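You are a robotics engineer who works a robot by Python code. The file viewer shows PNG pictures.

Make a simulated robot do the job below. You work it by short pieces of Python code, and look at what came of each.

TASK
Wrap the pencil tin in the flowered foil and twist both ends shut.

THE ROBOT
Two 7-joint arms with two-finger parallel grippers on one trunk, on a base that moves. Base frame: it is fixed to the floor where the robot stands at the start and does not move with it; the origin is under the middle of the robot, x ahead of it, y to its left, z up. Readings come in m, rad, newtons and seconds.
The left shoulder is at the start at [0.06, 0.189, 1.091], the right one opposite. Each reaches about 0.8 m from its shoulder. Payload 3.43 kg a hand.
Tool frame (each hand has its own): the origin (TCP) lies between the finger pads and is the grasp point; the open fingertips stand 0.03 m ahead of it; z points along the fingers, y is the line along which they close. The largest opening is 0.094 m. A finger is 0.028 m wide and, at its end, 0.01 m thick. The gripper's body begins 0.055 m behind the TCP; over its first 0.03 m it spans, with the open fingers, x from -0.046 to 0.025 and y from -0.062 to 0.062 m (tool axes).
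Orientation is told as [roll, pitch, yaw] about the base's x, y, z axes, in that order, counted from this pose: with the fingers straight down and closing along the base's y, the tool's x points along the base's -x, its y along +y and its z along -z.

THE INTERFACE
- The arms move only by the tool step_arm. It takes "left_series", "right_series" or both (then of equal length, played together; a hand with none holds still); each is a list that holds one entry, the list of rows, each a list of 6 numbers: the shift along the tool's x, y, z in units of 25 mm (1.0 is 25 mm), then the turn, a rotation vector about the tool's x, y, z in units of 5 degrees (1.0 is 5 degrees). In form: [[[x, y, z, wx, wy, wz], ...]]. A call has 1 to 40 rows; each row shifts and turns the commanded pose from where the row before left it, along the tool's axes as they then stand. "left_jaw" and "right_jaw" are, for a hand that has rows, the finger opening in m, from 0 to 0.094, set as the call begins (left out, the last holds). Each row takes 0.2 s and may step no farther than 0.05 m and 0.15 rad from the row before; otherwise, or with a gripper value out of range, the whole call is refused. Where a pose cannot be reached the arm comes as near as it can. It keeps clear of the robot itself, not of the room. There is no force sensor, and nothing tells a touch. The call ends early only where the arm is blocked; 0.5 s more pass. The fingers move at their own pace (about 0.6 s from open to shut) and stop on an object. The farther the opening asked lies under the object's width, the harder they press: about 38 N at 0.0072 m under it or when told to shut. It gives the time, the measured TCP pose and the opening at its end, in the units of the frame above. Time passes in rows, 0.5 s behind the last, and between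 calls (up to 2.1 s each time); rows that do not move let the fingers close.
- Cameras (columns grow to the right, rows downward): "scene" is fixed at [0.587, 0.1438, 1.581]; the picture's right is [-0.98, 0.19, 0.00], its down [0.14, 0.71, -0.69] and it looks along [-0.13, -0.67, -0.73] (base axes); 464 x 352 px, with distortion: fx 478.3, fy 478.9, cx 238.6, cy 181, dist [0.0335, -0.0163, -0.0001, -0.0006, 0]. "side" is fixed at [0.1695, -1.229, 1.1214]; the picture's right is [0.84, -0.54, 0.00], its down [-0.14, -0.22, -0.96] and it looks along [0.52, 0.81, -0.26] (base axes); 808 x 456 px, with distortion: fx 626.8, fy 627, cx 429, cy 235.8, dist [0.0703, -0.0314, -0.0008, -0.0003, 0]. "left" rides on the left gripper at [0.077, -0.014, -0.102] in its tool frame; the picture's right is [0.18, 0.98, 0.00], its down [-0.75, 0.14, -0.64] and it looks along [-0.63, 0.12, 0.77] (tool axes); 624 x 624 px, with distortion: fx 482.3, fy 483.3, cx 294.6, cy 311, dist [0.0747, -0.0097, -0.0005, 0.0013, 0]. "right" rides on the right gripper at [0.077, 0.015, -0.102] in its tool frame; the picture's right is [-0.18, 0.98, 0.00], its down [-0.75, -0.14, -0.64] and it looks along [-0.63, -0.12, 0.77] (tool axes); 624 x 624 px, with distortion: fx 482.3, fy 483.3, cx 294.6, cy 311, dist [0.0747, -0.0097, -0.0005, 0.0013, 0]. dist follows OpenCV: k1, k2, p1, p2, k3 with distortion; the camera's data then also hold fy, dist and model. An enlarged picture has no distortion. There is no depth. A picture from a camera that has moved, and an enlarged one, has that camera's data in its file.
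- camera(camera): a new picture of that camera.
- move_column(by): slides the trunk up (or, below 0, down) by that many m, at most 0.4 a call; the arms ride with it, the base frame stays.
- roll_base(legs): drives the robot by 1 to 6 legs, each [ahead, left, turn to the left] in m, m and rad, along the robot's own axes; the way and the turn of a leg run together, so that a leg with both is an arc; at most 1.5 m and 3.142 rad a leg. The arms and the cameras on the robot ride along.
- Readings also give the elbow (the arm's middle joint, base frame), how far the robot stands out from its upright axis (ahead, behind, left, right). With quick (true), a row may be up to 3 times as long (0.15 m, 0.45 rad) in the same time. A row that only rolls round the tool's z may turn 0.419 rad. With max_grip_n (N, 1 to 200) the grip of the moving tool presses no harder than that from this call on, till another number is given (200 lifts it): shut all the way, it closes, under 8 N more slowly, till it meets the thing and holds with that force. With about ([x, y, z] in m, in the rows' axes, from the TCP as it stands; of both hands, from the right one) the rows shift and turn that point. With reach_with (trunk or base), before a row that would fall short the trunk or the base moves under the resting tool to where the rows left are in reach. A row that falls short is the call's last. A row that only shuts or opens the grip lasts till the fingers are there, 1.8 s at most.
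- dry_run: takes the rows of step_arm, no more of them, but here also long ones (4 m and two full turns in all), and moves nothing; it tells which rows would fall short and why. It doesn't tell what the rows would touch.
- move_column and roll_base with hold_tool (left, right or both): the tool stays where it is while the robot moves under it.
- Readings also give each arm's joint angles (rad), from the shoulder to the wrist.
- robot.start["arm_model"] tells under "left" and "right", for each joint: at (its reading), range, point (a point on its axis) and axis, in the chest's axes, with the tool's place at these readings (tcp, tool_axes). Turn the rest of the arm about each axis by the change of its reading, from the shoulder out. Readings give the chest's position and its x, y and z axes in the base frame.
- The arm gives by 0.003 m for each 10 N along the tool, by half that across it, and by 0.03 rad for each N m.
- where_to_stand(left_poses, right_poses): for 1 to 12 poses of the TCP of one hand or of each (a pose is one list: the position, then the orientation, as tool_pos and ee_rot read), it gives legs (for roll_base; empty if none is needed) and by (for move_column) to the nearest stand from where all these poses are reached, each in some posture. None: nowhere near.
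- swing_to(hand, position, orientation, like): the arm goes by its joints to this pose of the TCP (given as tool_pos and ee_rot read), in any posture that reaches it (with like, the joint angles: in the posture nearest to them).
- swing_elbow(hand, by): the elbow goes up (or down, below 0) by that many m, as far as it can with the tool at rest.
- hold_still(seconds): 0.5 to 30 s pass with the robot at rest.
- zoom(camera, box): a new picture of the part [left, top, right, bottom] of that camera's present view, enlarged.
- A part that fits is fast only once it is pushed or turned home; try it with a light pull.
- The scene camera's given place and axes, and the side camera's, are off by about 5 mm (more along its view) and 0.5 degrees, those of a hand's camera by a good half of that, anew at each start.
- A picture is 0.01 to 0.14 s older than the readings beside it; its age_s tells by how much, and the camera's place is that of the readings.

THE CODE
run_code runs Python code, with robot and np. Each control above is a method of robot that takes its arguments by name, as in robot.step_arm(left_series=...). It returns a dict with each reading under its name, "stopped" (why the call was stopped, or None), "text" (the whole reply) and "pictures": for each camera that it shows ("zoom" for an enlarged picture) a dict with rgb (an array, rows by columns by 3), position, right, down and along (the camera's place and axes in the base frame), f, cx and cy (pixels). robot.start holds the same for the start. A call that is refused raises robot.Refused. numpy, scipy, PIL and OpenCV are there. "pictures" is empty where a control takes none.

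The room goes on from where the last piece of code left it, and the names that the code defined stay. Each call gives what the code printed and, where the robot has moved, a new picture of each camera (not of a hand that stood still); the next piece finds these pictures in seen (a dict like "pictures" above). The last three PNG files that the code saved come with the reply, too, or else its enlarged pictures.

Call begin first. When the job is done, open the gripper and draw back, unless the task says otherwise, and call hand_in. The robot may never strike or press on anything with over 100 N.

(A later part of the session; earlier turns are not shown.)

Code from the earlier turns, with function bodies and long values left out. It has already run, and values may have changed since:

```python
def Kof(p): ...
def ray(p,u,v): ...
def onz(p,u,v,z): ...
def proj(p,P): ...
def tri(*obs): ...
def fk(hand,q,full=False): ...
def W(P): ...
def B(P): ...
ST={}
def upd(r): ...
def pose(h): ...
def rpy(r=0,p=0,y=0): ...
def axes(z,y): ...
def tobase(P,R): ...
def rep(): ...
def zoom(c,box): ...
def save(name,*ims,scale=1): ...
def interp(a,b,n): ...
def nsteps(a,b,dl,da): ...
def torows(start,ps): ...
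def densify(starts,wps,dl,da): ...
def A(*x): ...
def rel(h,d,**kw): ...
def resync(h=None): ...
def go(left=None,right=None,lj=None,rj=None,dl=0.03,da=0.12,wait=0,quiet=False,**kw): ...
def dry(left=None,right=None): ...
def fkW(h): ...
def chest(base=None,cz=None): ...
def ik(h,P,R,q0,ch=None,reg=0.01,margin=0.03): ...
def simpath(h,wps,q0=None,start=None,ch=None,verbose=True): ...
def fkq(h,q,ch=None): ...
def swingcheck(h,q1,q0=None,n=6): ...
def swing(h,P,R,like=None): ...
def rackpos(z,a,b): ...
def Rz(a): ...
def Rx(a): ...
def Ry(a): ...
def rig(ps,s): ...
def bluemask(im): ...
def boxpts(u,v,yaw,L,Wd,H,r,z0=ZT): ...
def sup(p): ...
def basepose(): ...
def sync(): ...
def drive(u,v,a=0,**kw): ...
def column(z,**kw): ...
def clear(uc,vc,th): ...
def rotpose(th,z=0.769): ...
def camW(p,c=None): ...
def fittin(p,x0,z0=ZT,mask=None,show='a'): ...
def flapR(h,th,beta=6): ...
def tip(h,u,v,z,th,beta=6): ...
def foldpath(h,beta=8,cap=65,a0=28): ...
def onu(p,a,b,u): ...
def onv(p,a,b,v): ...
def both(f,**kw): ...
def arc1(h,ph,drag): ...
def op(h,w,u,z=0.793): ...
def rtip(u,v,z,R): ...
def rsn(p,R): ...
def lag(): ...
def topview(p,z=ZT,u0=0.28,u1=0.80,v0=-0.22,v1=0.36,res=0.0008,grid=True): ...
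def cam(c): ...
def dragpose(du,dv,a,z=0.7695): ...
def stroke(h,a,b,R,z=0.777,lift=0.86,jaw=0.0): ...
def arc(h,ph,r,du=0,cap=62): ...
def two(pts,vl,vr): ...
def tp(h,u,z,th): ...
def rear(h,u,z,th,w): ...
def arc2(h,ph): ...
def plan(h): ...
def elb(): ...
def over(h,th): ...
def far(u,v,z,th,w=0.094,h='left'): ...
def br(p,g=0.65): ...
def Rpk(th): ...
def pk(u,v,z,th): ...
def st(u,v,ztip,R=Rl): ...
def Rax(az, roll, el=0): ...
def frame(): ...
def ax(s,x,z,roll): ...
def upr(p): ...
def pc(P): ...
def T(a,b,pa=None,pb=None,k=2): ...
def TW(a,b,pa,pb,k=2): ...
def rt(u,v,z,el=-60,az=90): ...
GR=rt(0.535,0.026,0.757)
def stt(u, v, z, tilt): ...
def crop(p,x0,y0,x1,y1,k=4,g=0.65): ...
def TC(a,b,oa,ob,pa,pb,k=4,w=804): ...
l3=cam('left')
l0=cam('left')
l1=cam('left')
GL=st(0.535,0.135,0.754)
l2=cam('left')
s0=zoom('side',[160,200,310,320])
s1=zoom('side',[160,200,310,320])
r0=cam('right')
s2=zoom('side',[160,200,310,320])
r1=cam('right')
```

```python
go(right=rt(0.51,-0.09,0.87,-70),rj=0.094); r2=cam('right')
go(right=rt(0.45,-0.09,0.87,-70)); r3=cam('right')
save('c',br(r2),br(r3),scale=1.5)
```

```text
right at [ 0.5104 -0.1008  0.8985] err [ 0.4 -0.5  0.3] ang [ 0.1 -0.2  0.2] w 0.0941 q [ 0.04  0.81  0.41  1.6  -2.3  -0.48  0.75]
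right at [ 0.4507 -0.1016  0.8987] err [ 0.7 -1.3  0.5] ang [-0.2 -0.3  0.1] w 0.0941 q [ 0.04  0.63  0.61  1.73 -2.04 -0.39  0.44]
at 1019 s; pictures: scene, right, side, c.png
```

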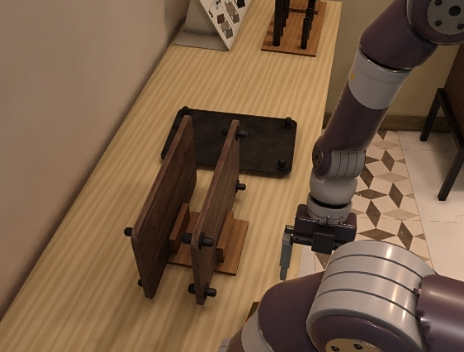

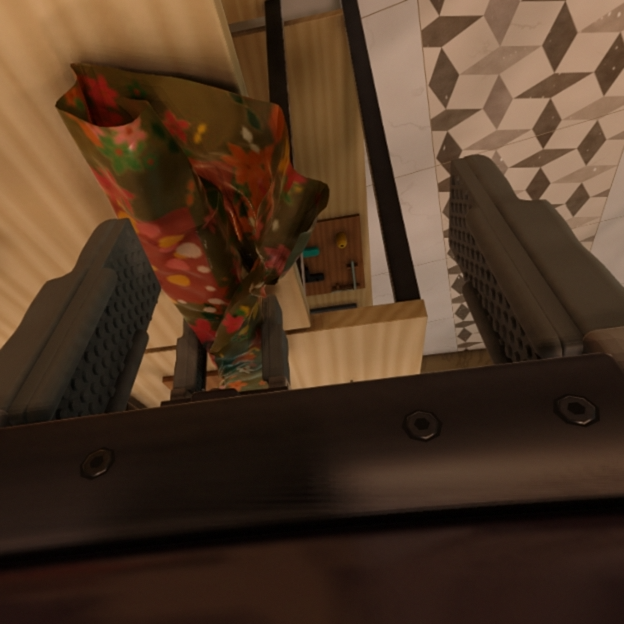

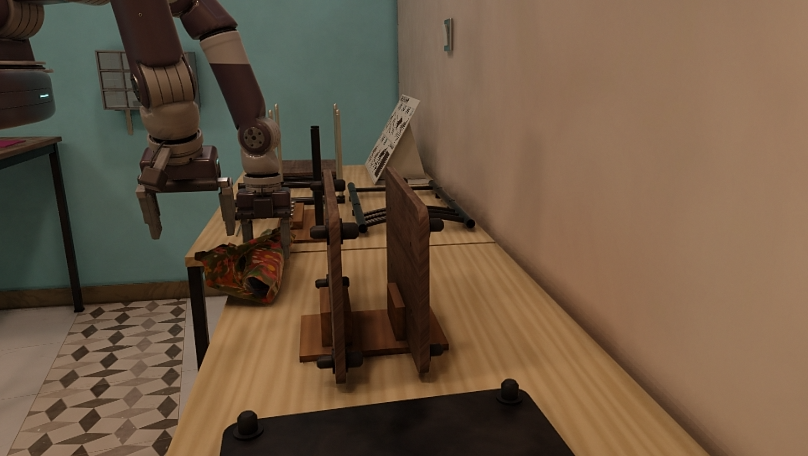

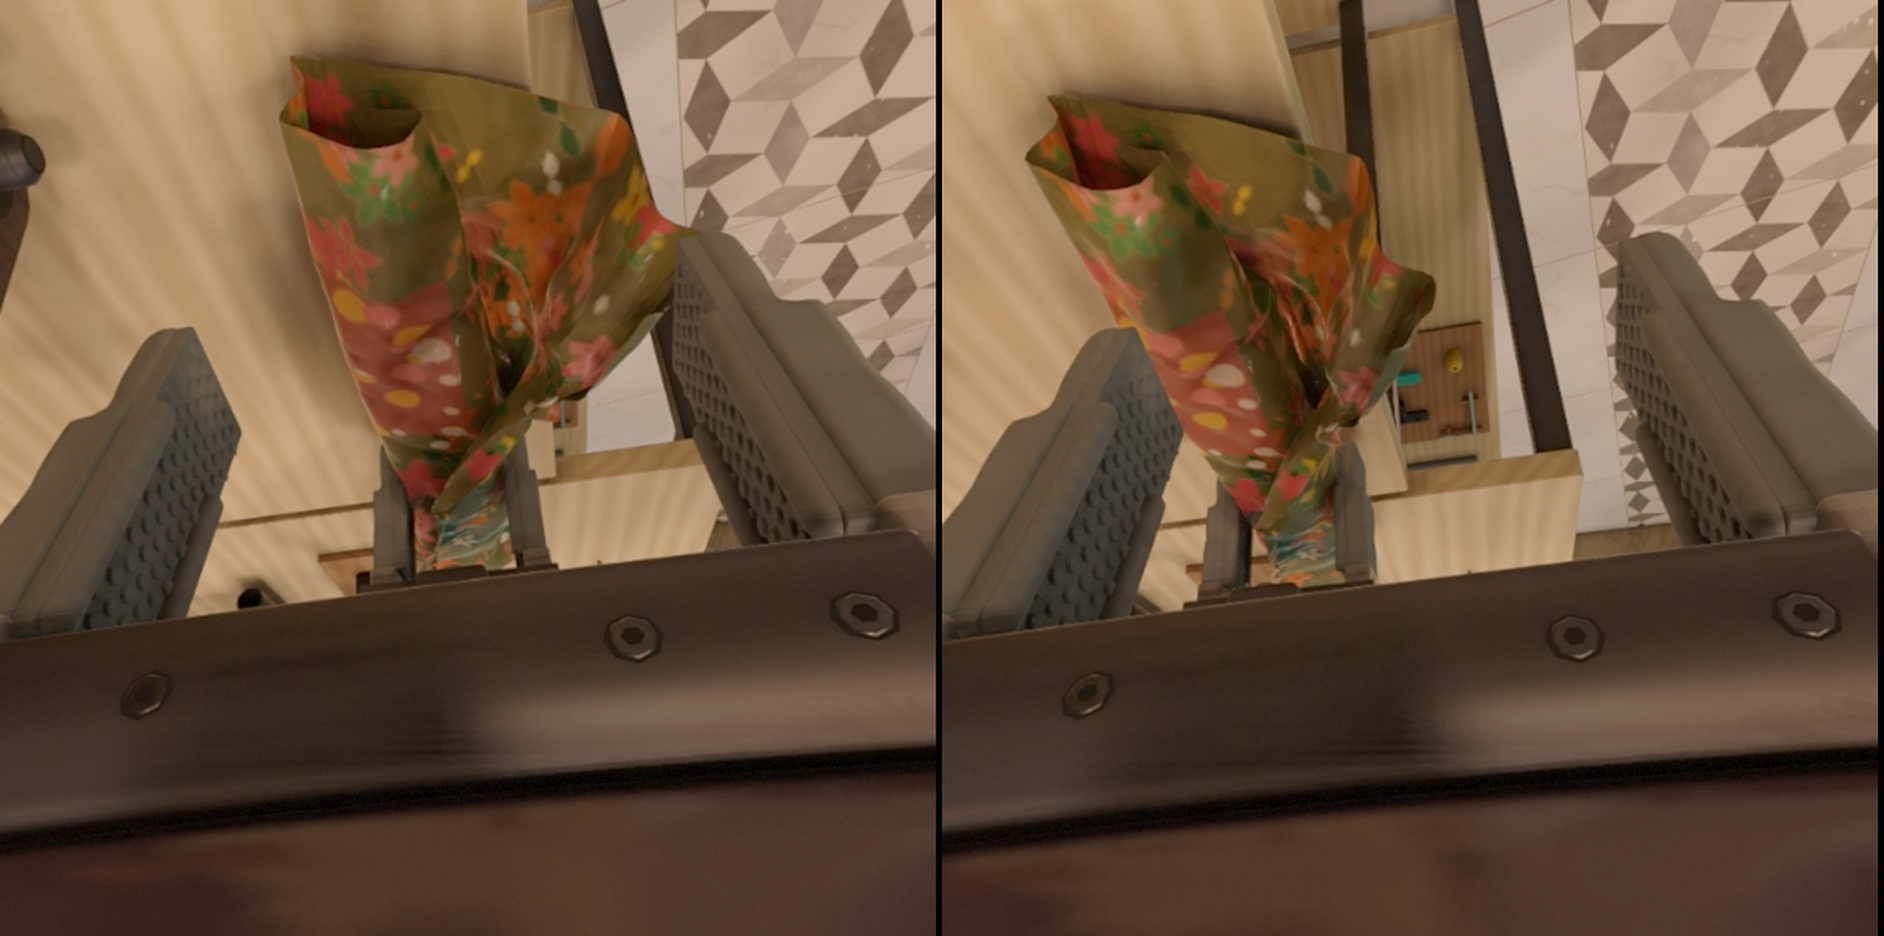

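```python
for n,a,b in [('botfar',(291,56),(1048,96)),('farkink',(280,120),(1026,158)),('innerfold',(420,112),(1169,155)),('rimleaf',(547,105),(1299,146)),('rimorange',(626,118),(1362,160)),('rimred',(656,212),(1380,252)),('corner',(702,232),(1434,274)),('white',(601,304),(1378,340)),('pink',(590,358),(1355,385)),('edgek',(550,405),(1335,436)),('red2',(480,465),(1291,485)),('lipend',(440,512),(1262,528)),('yel',(468,165),(1241,199)),('wh2',(551,166),(1312,201)),('topwhite',(432,351),(1225,376)),('green',(645,255),(1385,290))]:
    print(n,TW(a,(b[0]-942,b[1]),r2,r3,k=1.5))
```

```text
botfar (array([ 0.551, -0.084,  0.742]), array([0.0004, 0.0004]))
farkink (array([ 0.554, -0.083,  0.77 ]), array([0.0006, 0.0006]))
innerfold (array([ 0.514, -0.074,  0.767]), array([0.0002, 0.0002]))
rimleaf (array([ 0.476, -0.063,  0.759]), array([0.0006, 0.0006]))
rimorange (array([ 0.456, -0.067,  0.776]), array([0.0009, 0.0009]))
rimred (array([ 0.453, -0.061,  0.809]), array([0.0009, 0.0009]))
corner (array([ 0.439, -0.048,  0.808]), array([0.0003, 0.0003]))
white (array([ 0.463, -0.003,  0.79 ]), array([0.0006, 0.0006]))
pink (array([ 0.471, -0.01 ,  0.815]), array([0.001, 0.001]))
edgek (array([0.485, 0.019, 0.814]), array([0.0006, 0.0006]))
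red2 (array([0.518, 0.071, 0.804]), array([0.0005, 0.0005]))
lipend (array([0.542, 0.104, 0.808]), array([0.0009, 0.0009]))
yel (array([ 0.503, -0.043,  0.752]), array([0.0006, 0.0006]))
wh2 (array([ 0.476, -0.047,  0.765]), array([0.0009, 0.0009]))
topwhite (array([0.527, 0.01 , 0.786]), array([0.0006, 0.0006]))
green (array([ 0.454, -0.044,  0.808]), array([0.001, 0.001]))
at 1019 s; pictures: none, as the robot has not moved
```

```python
go(left=[st(0.535,0.135,0.760),st(0.505,0.135,0.760),st(0.505,0.135,0.7545)],dl=0.004)
GL=st(0.505,0.135,0.7545)
r2=cam('right')
go(right=rt(0.39,-0.09,0.87,-70)); r3=cam('right')
s=zoom('side',[130,200,280,320])
save('c',br(r2),br(r3),scale=1.5); save('a',br(s))
```

```text
left at [0.5052 0.1341 0.7857] err [ 0.2 -0.9  1.2] ang [-0.   0.4  0.3] w 0.0564 q [-0.22  1.16  0.33  1.43  0.    0.23 -1.35]
right at [ 0.3904 -0.1011  0.898 ] err [ 0.4 -0.8 -0.2] ang [-0.2 -0.3  0.1] w 0.0941 q [ 0.05  0.41  0.9   1.78 -1.76 -0.35  0.14]
at 1023 s; pictures: scene, right, left, side, c.png, a.png
```

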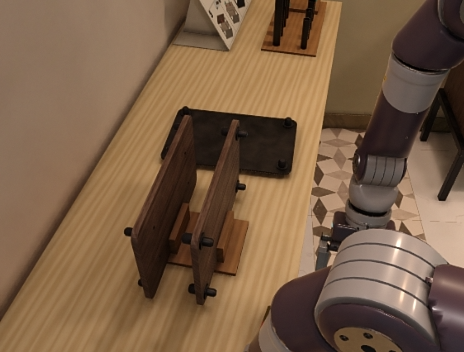

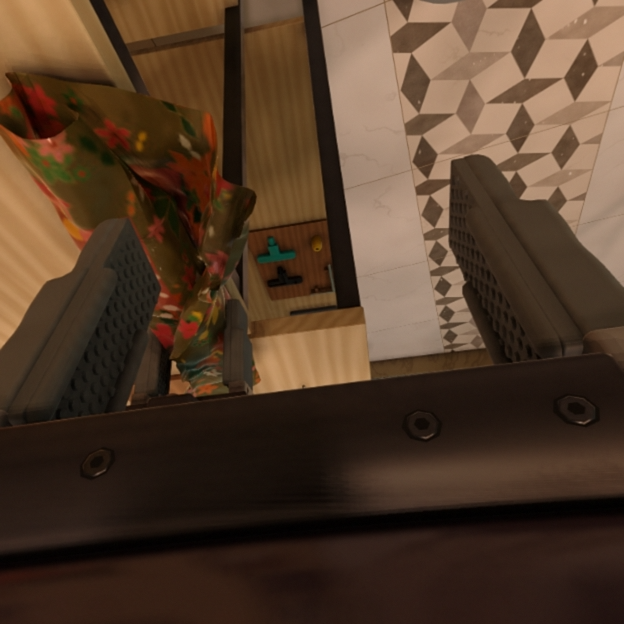

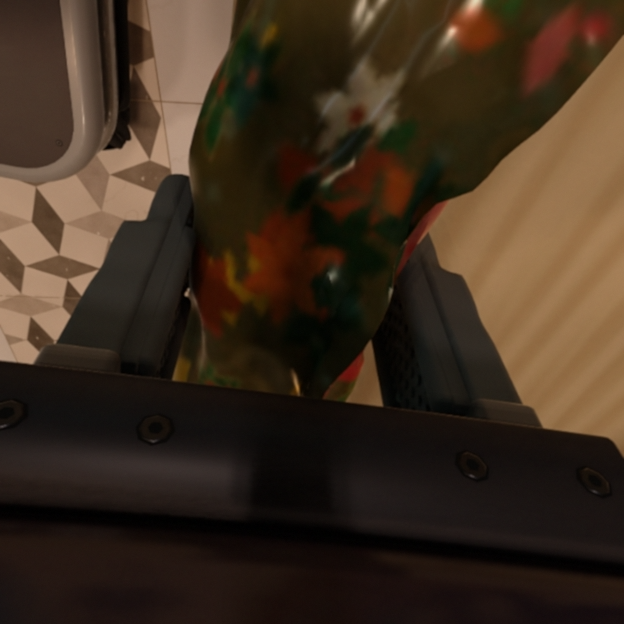

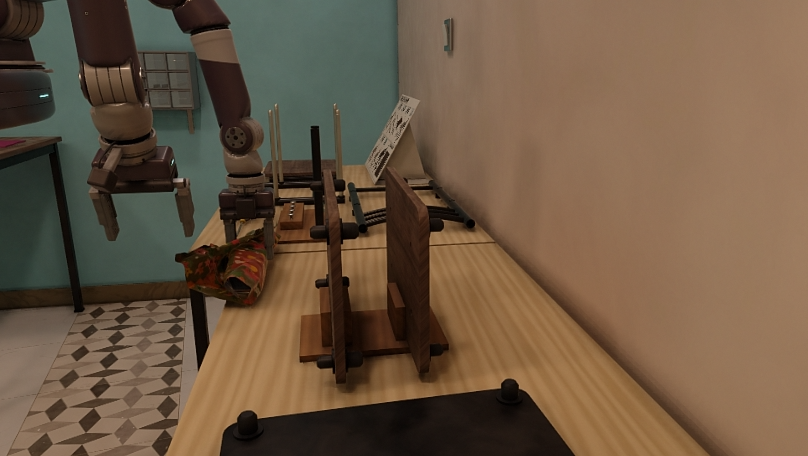

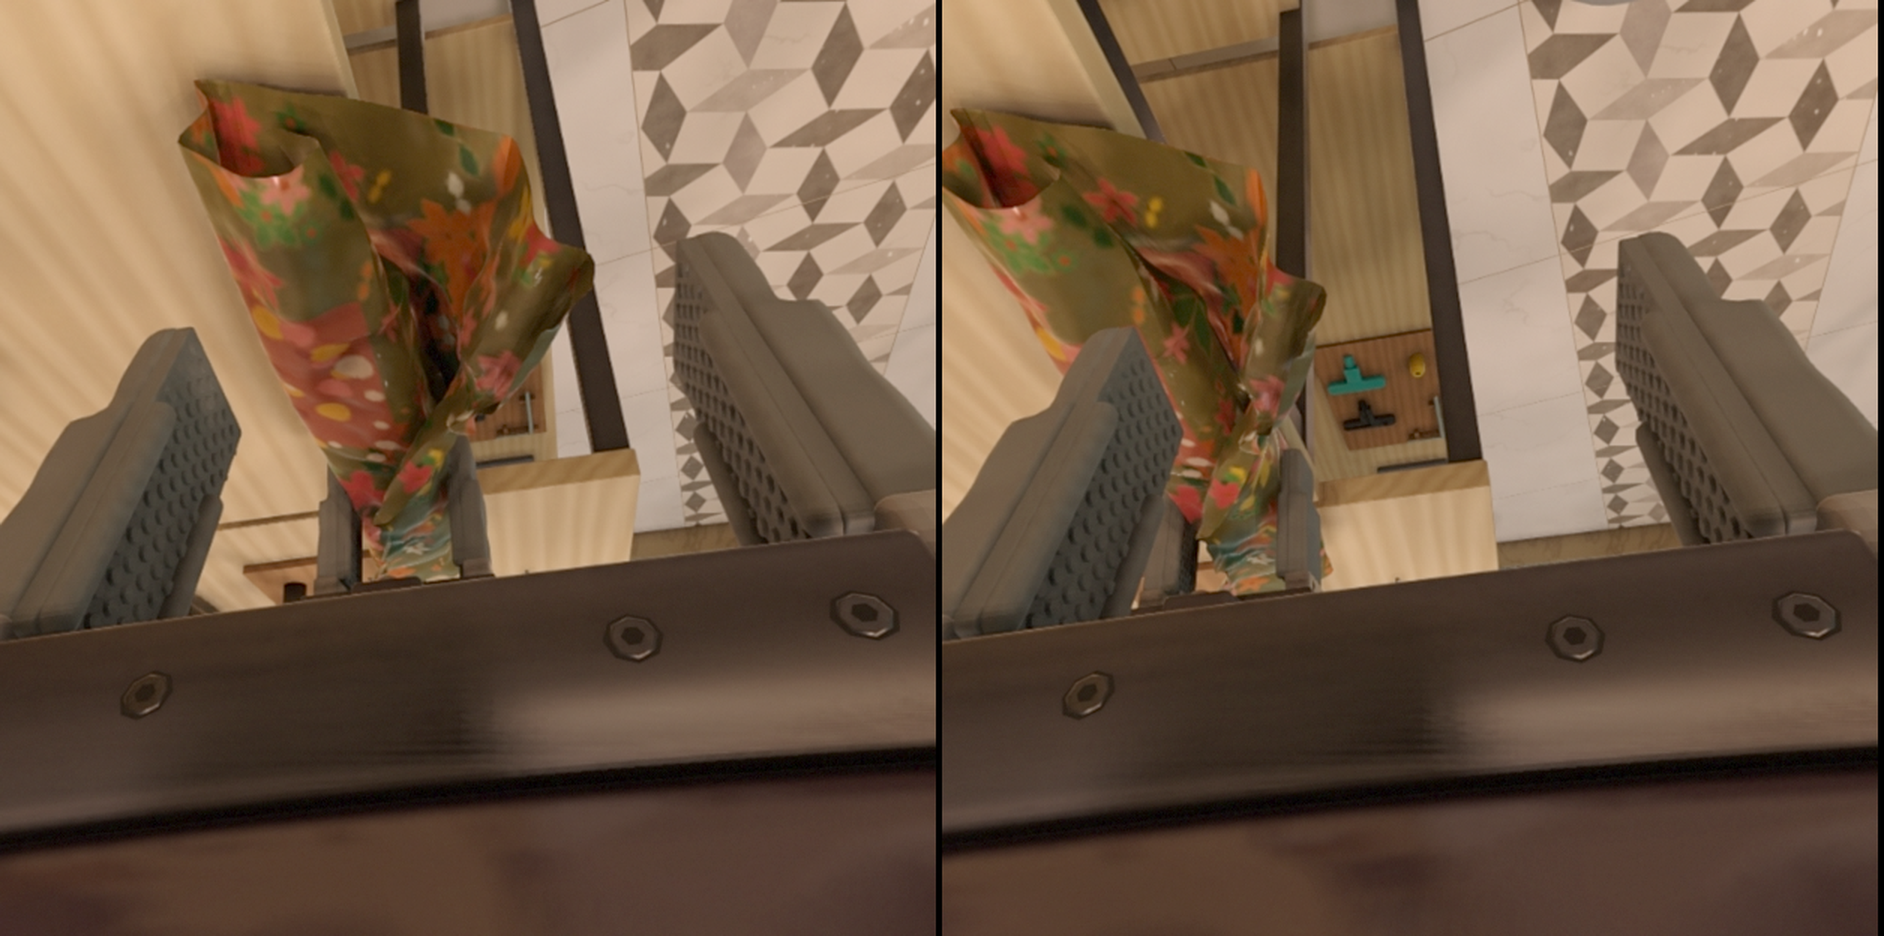

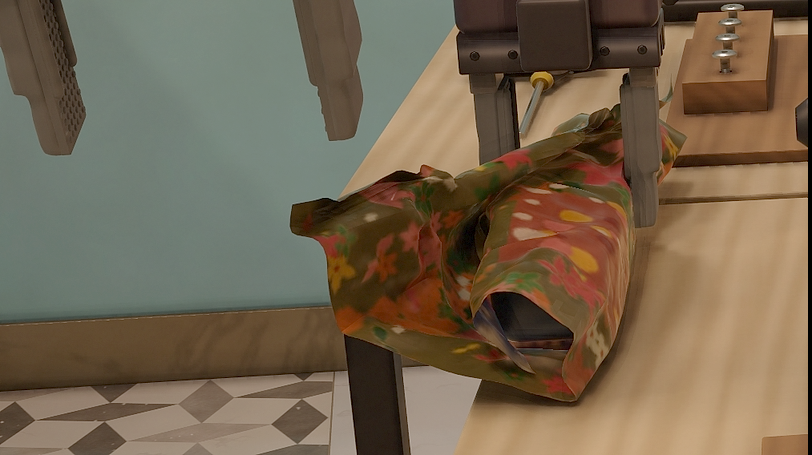

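```python
wps=[rt(0.421,-0.068,0.85,-70),rt(0.421,-0.047,0.792,-70),rt(0.45,-0.05,0.815,-70),rt(0.49,-0.056,0.81,-70),rt(0.525,-0.058,0.79,-70)]
simpath('right',wps)
go(right=wps[0],rj=0.05); r0=cam('right')
go(right=wps[1],dl=0.01); r1=cam('right'); s=zoom('side',[130,200,280,320])
save('c',br(r0),br(r1)); save('a',br(s))
```

```text
[ 0.421 -0.078  0.878] q [-0.02  0.57  0.8   1.68 -1.79 -0.36  0.26] err 0.0
  [ 0.421 -0.057  0.82 ] q [-0.09  0.71  0.93  1.45 -1.63 -0.35  0.15] err 0.0
  [ 0.45  -0.06   0.843] q [-0.07  0.77  0.72  1.54 -1.81 -0.36  0.34] err 0.0
  [ 0.49  -0.066  0.838] q [-0.05  0.93  0.5   1.51 -2.03 -0.39  0.54] err 0.0
  [ 0.525 -0.068  0.818] q [-0.04  1.1   0.36  1.4  -2.2  -0.44  0.72] err 0.0
right at [ 0.4218 -0.0792  0.8771] err [ 0.8 -0.9 -1.1] ang [-0.2 -0.2  0. ] w 0.0498 q [-0.02  0.57  0.8   1.68 -1.78 -0.36  0.25]
right at [ 0.4222 -0.0583  0.8206] err [ 1.2 -1.   0.4] ang [-0.2 -0.2  0. ] w 0.0498 q [-0.09  0.71  0.92  1.46 -1.61 -0.35  0.14]
at 1025 s; pictures: scene, right, side, c.png, a.png
```

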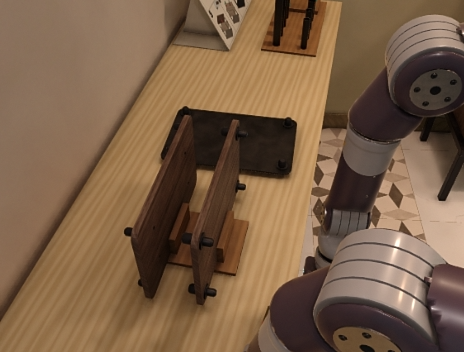

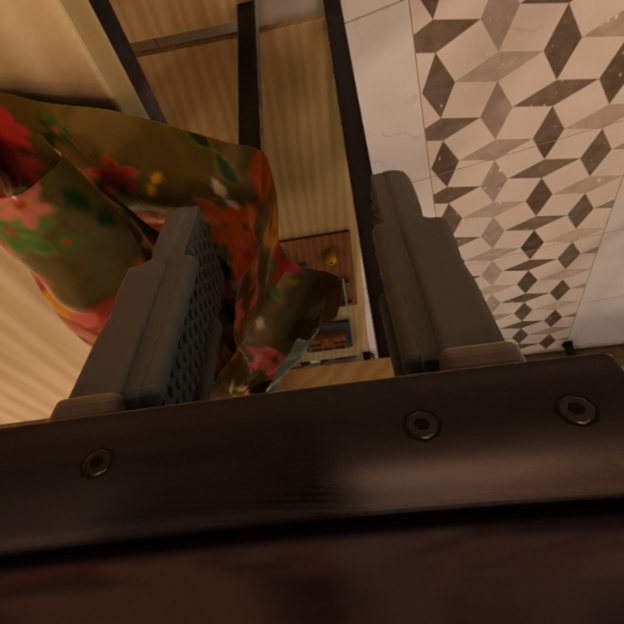

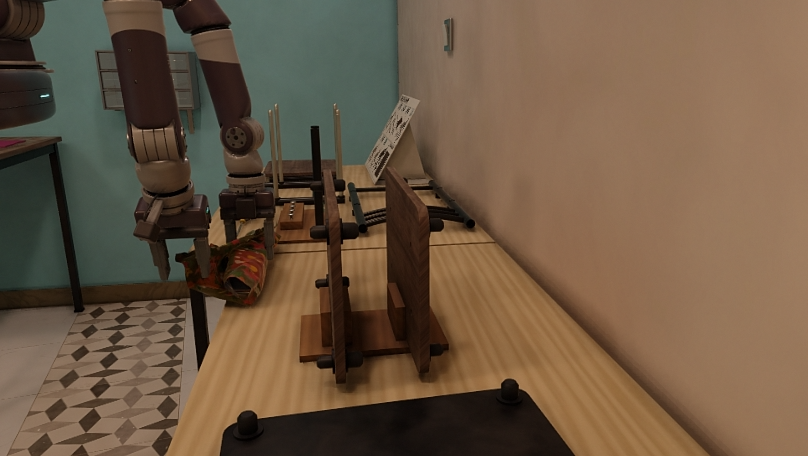

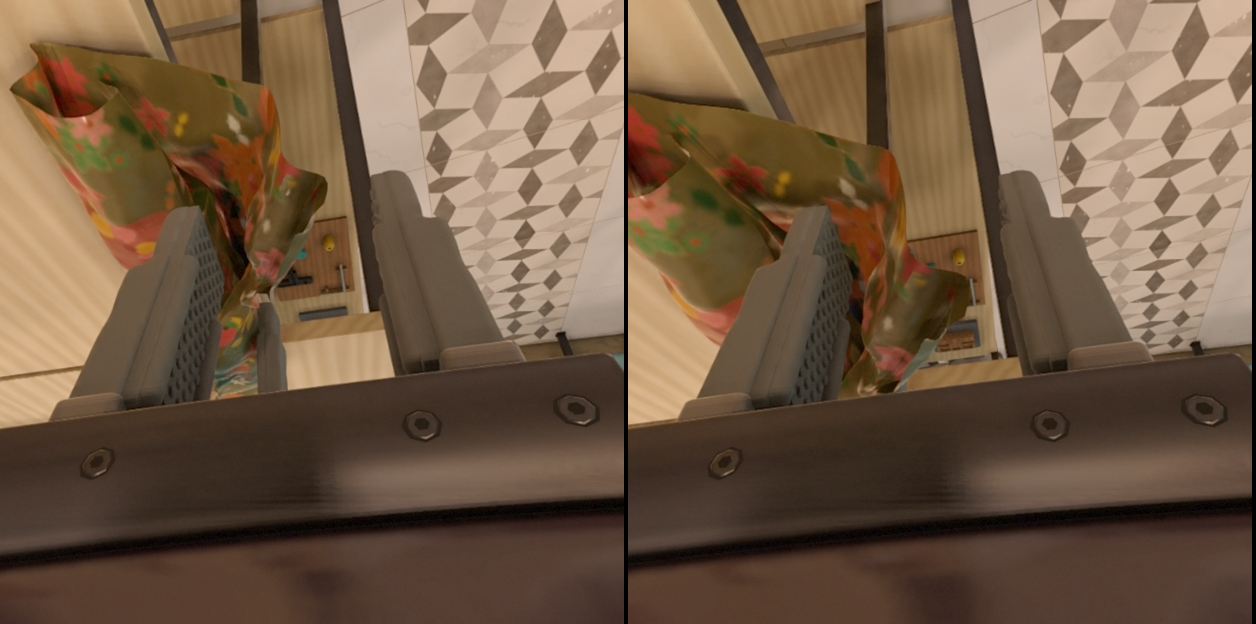

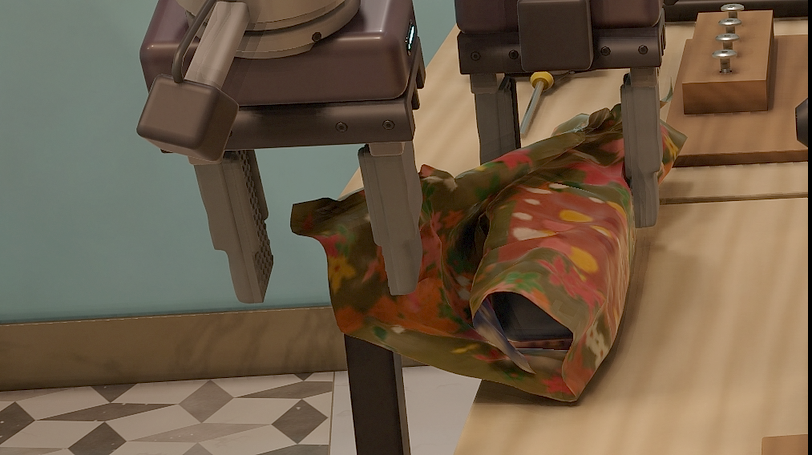

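```python
P0=rt(0.424,-0.046,0.791,-70)
for j in (0.03,0.018,0.012,0.007,0.003):
    go(right=P0,rj=j,wait=2,quiet=True)
print(ST['right_gripper_width'])
r0=cam('right'); s0=zoom('side',[130,200,280,320])
go(right=[rt(0.445,-0.049,0.809,-70),rt(0.47,-0.052,0.817,-70),rt(0.495,-0.055,0.811,-70)],dl=0.006)
r1=cam('right'); s1=zoom('side',[130,200,280,320])
save('c',br(r0),br(r1)); save('a',br(s0),br(s1))
```

```text
0.0055
right at [ 0.4962 -0.0677  0.8394] err [ 1.2 -2.4  0.2] ang [ 0.1 -0.1  0.1] w 0.0055 q [-0.05  0.94  0.47  1.52 -2.05 -0.4   0.56]
at 1034 s; pictures: scene, right, side, c.png, a.png
```

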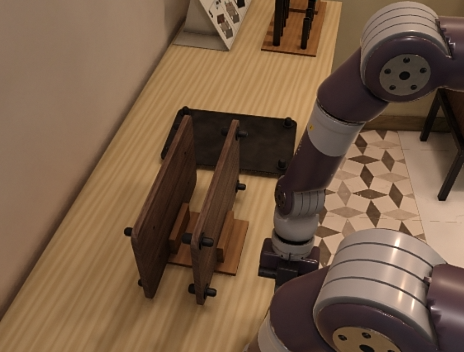

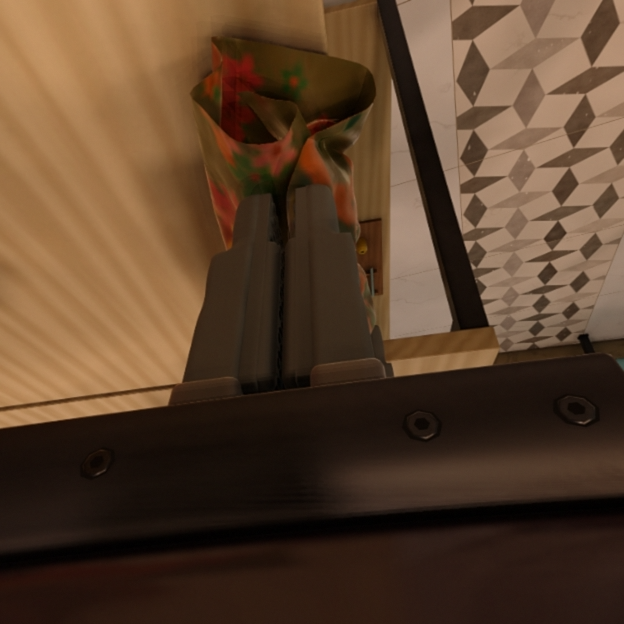

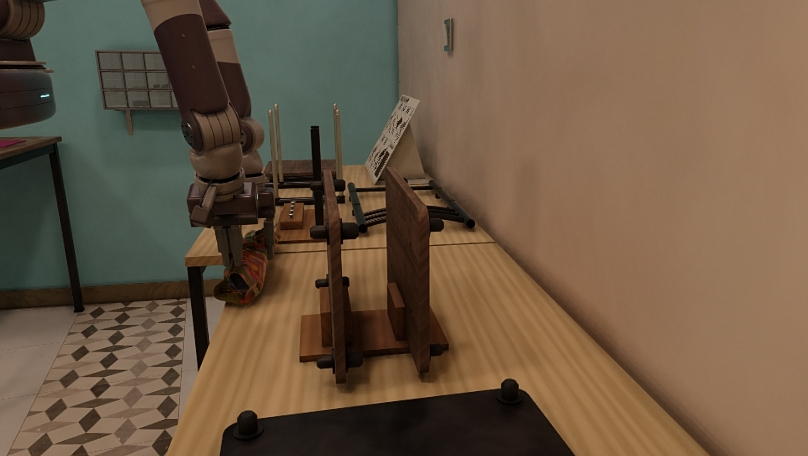

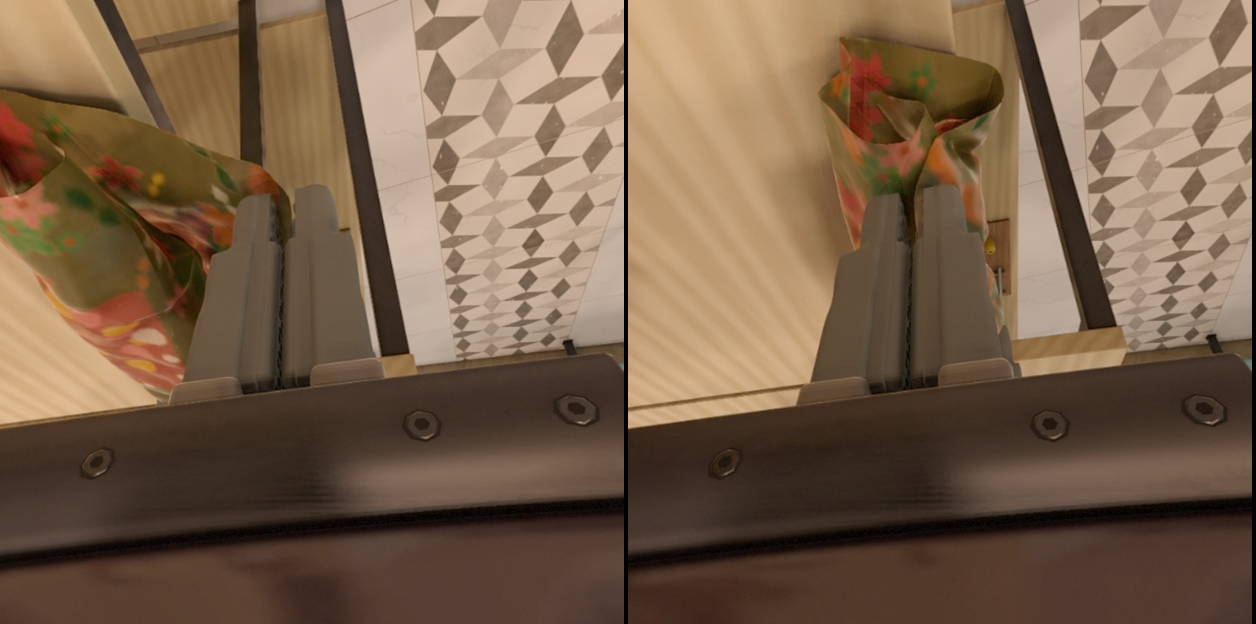

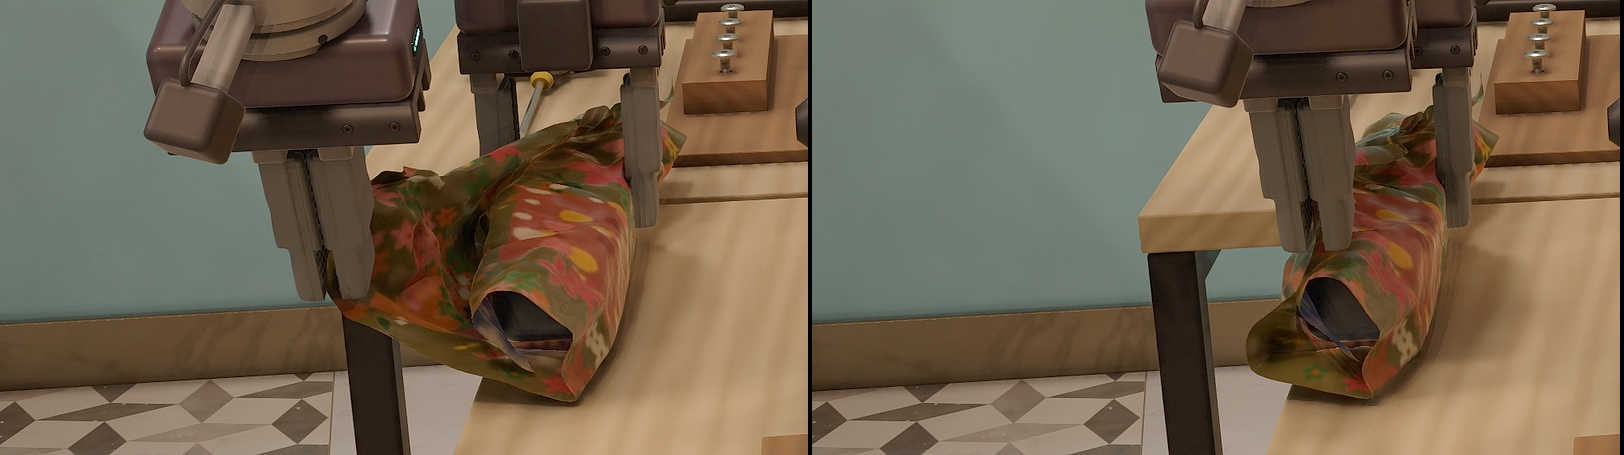

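```python
go(right=[rt(0.50,-0.057,0.809,-70),rt(0.505,-0.059,0.804,-70)],left=[st(0.497,0.135,0.756),st(0.490,0.135,0.7545)],dl=0.004)
GL=st(0.490,0.135,0.7545)
r0=cam('right'); s0=zoom('side',[130,200,280,320])
go(right=[rt(0.518,-0.060,0.794,-70)],dl=0.004)
r1=cam('right'); s1=zoom('side',[130,200,280,320])
save('c',br(r0),br(r1)); save('a',br(s0),br(s1))
```

```text
left at [0.4912 0.1318 0.7865] err [ 1.2 -3.2  2. ] ang [-0.1  0.3  0.4] w 0.0564 q [-0.23  1.13  0.36  1.48  0.02  0.18 -1.34]
right at [ 0.5058 -0.0702  0.8327] err [ 0.8 -0.9  0.5] ang [ 0.1 -0.1  0.1] w 0.0055 q [-0.04  0.99  0.44  1.48 -2.09 -0.41  0.6 ]
right at [ 0.5201 -0.0714  0.8217] err [ 2.1 -1.2 -0.5] ang [-0.  -0.1  0.1] w 0.0055 q [-0.03  1.06  0.38  1.43 -2.16 -0.43  0.66]
at 1037 s; pictures: scene, right, left, side, c.png, a.png
```

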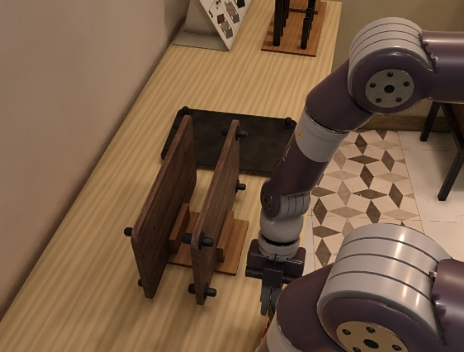

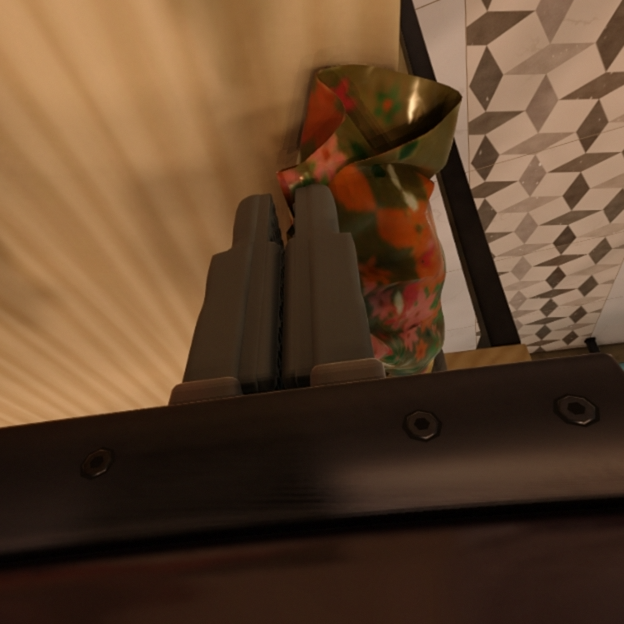

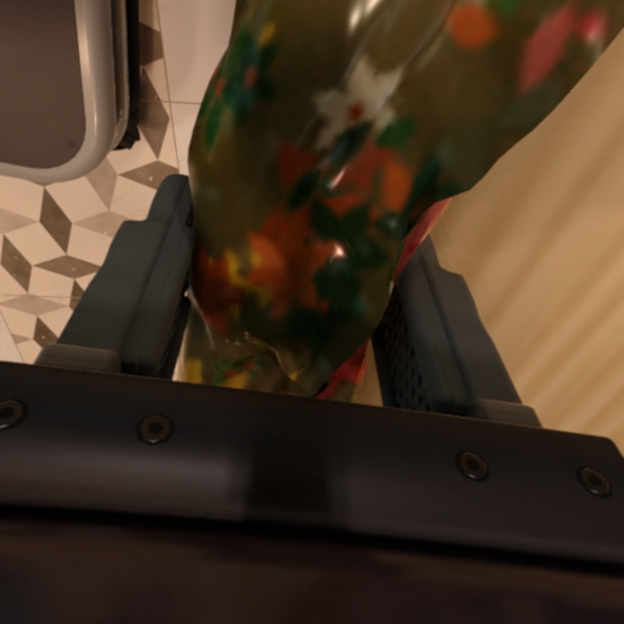

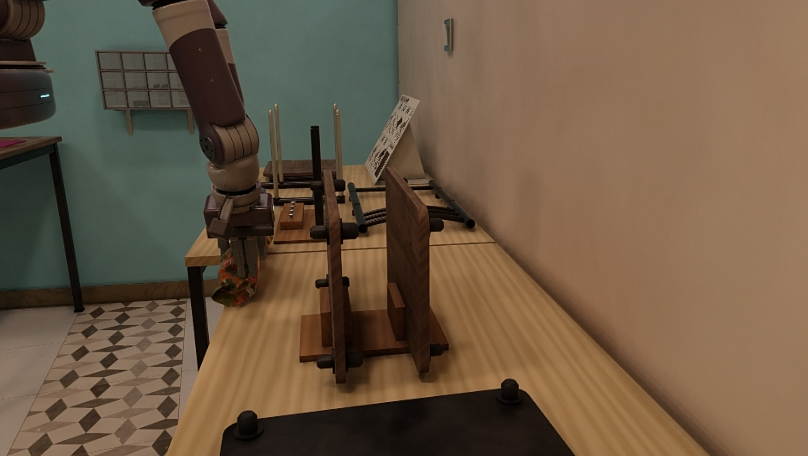

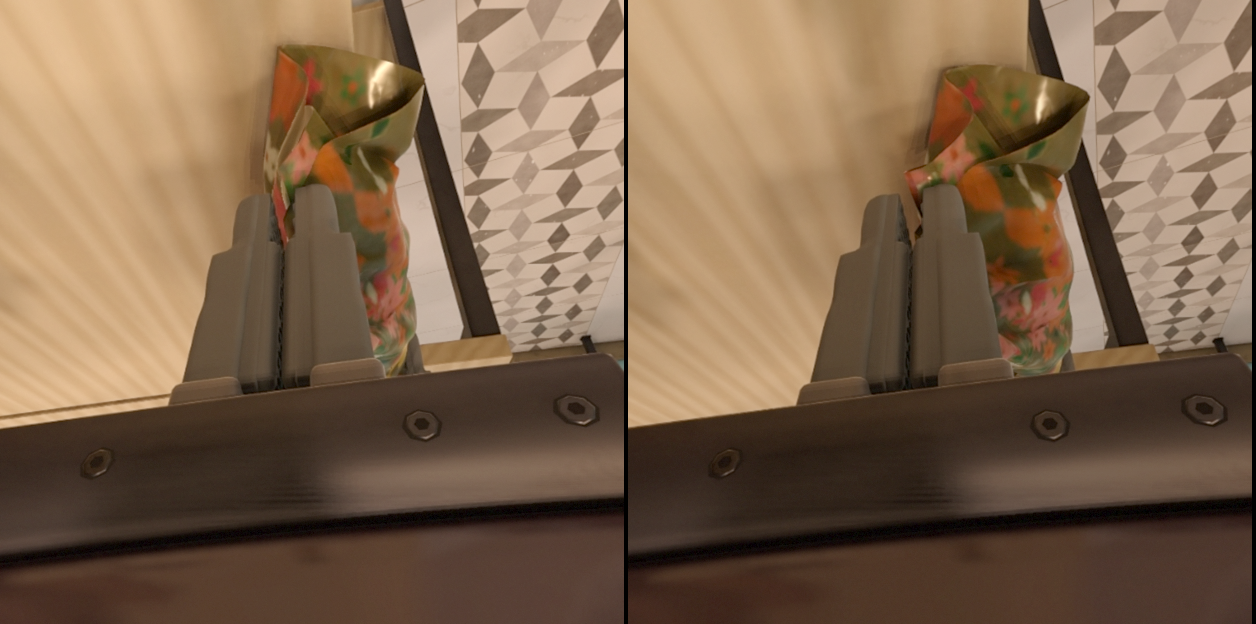

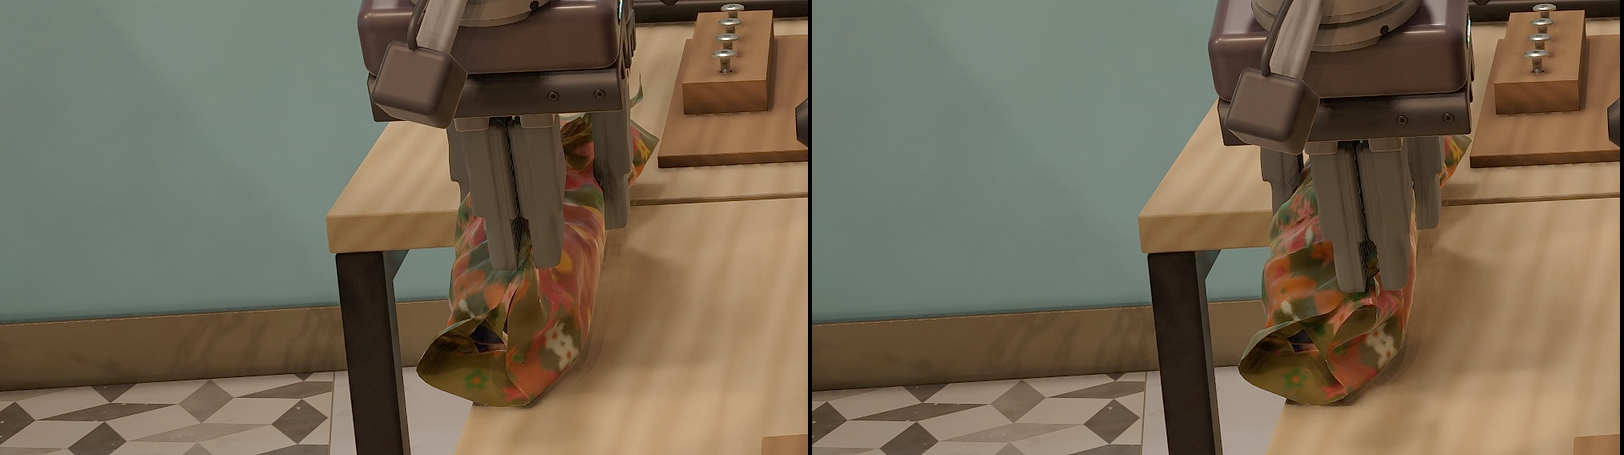

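```python
go(right=[rt(0.524,-0.058,0.787,-70)],dl=0.004)
go(right=[rt(0.527,-0.057,0.785,-70)],rj=0.016,dl=0.004,wait=2)
go(right=[rt(0.540,-0.050,0.773,-70)],dl=0.004); s0=zoom('side',[130,200,280,320])
go(right=[rt(0.541,-0.050,0.778,-70)],rj=0.03,dl=0.004,wait=1)
go(right=[rt(0.538,-0.056,0.81,-70)],dl=0.006); s1=zoom('side',[130,200,280,320])
go(right=[rt(0.50,-0.07,0.87,-70)],rj=0.094,dl=0.02); r2=cam('right'); s2=zoom('side',[130,200,280,320])
go(right=[rt(0.44,-0.07,0.87,-70)],dl=0.02); r3=cam('right')
save('c',br(r2),br(r3),scale=1.5); save('a',br(s0),br(s1)); save('b',br(s2))
```

```text
right at [ 0.5253 -0.0696  0.8153] err [ 1.3 -1.4  0.1] ang [ 0.1 -0.1  0.1] w 0.0055 q [-0.04  1.1   0.36  1.4  -2.18 -0.43  0.69]
right at [ 0.5283 -0.0697  0.8137] err [ 1.3 -2.4  0.5] ang [-0.1 -0.2 -0. ] w 0.0156 q [-0.04  1.12  0.35  1.39 -2.2  -0.43  0.71]
right at [ 0.5411 -0.0623  0.7997] err [ 1.1 -2.1 -1.5] ang [-0.  -0.1  0. ] w 0.0156 q [-0.06  1.2   0.3   1.32 -2.25 -0.45  0.79]
right at [ 0.5421 -0.061   0.8057] err [ 1.1 -0.7 -0.5] ang [-0.1 -0.1  0. ] w 0.0295 q [-0.06  1.19  0.29  1.34 -2.26 -0.46  0.8 ]
right at [ 0.5393 -0.0678  0.8389] err [ 1.3 -1.6  0.7] ang [-0.1 -0.   0. ] w 0.0295 q [-0.04  1.08  0.3   1.43 -2.28 -0.47  0.81]
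right at [ 0.4997 -0.0833  0.8988] err [-0.3 -3.   0.6] ang [-0.  -0.   0.1] w 0.0941 q [-0.01  0.82  0.37  1.67 -2.23 -0.44  0.71]
right at [ 0.4414 -0.0819  0.8989] err [ 1.4 -1.6  0.7] ang [-0.1 -0.1 -0.1] w 0.0941 q [-0.01  0.63  0.59  1.78 -1.93 -0.37  0.39]
at 1045 s; pictures: scene, right, side, c.png, a.png, b.png
```

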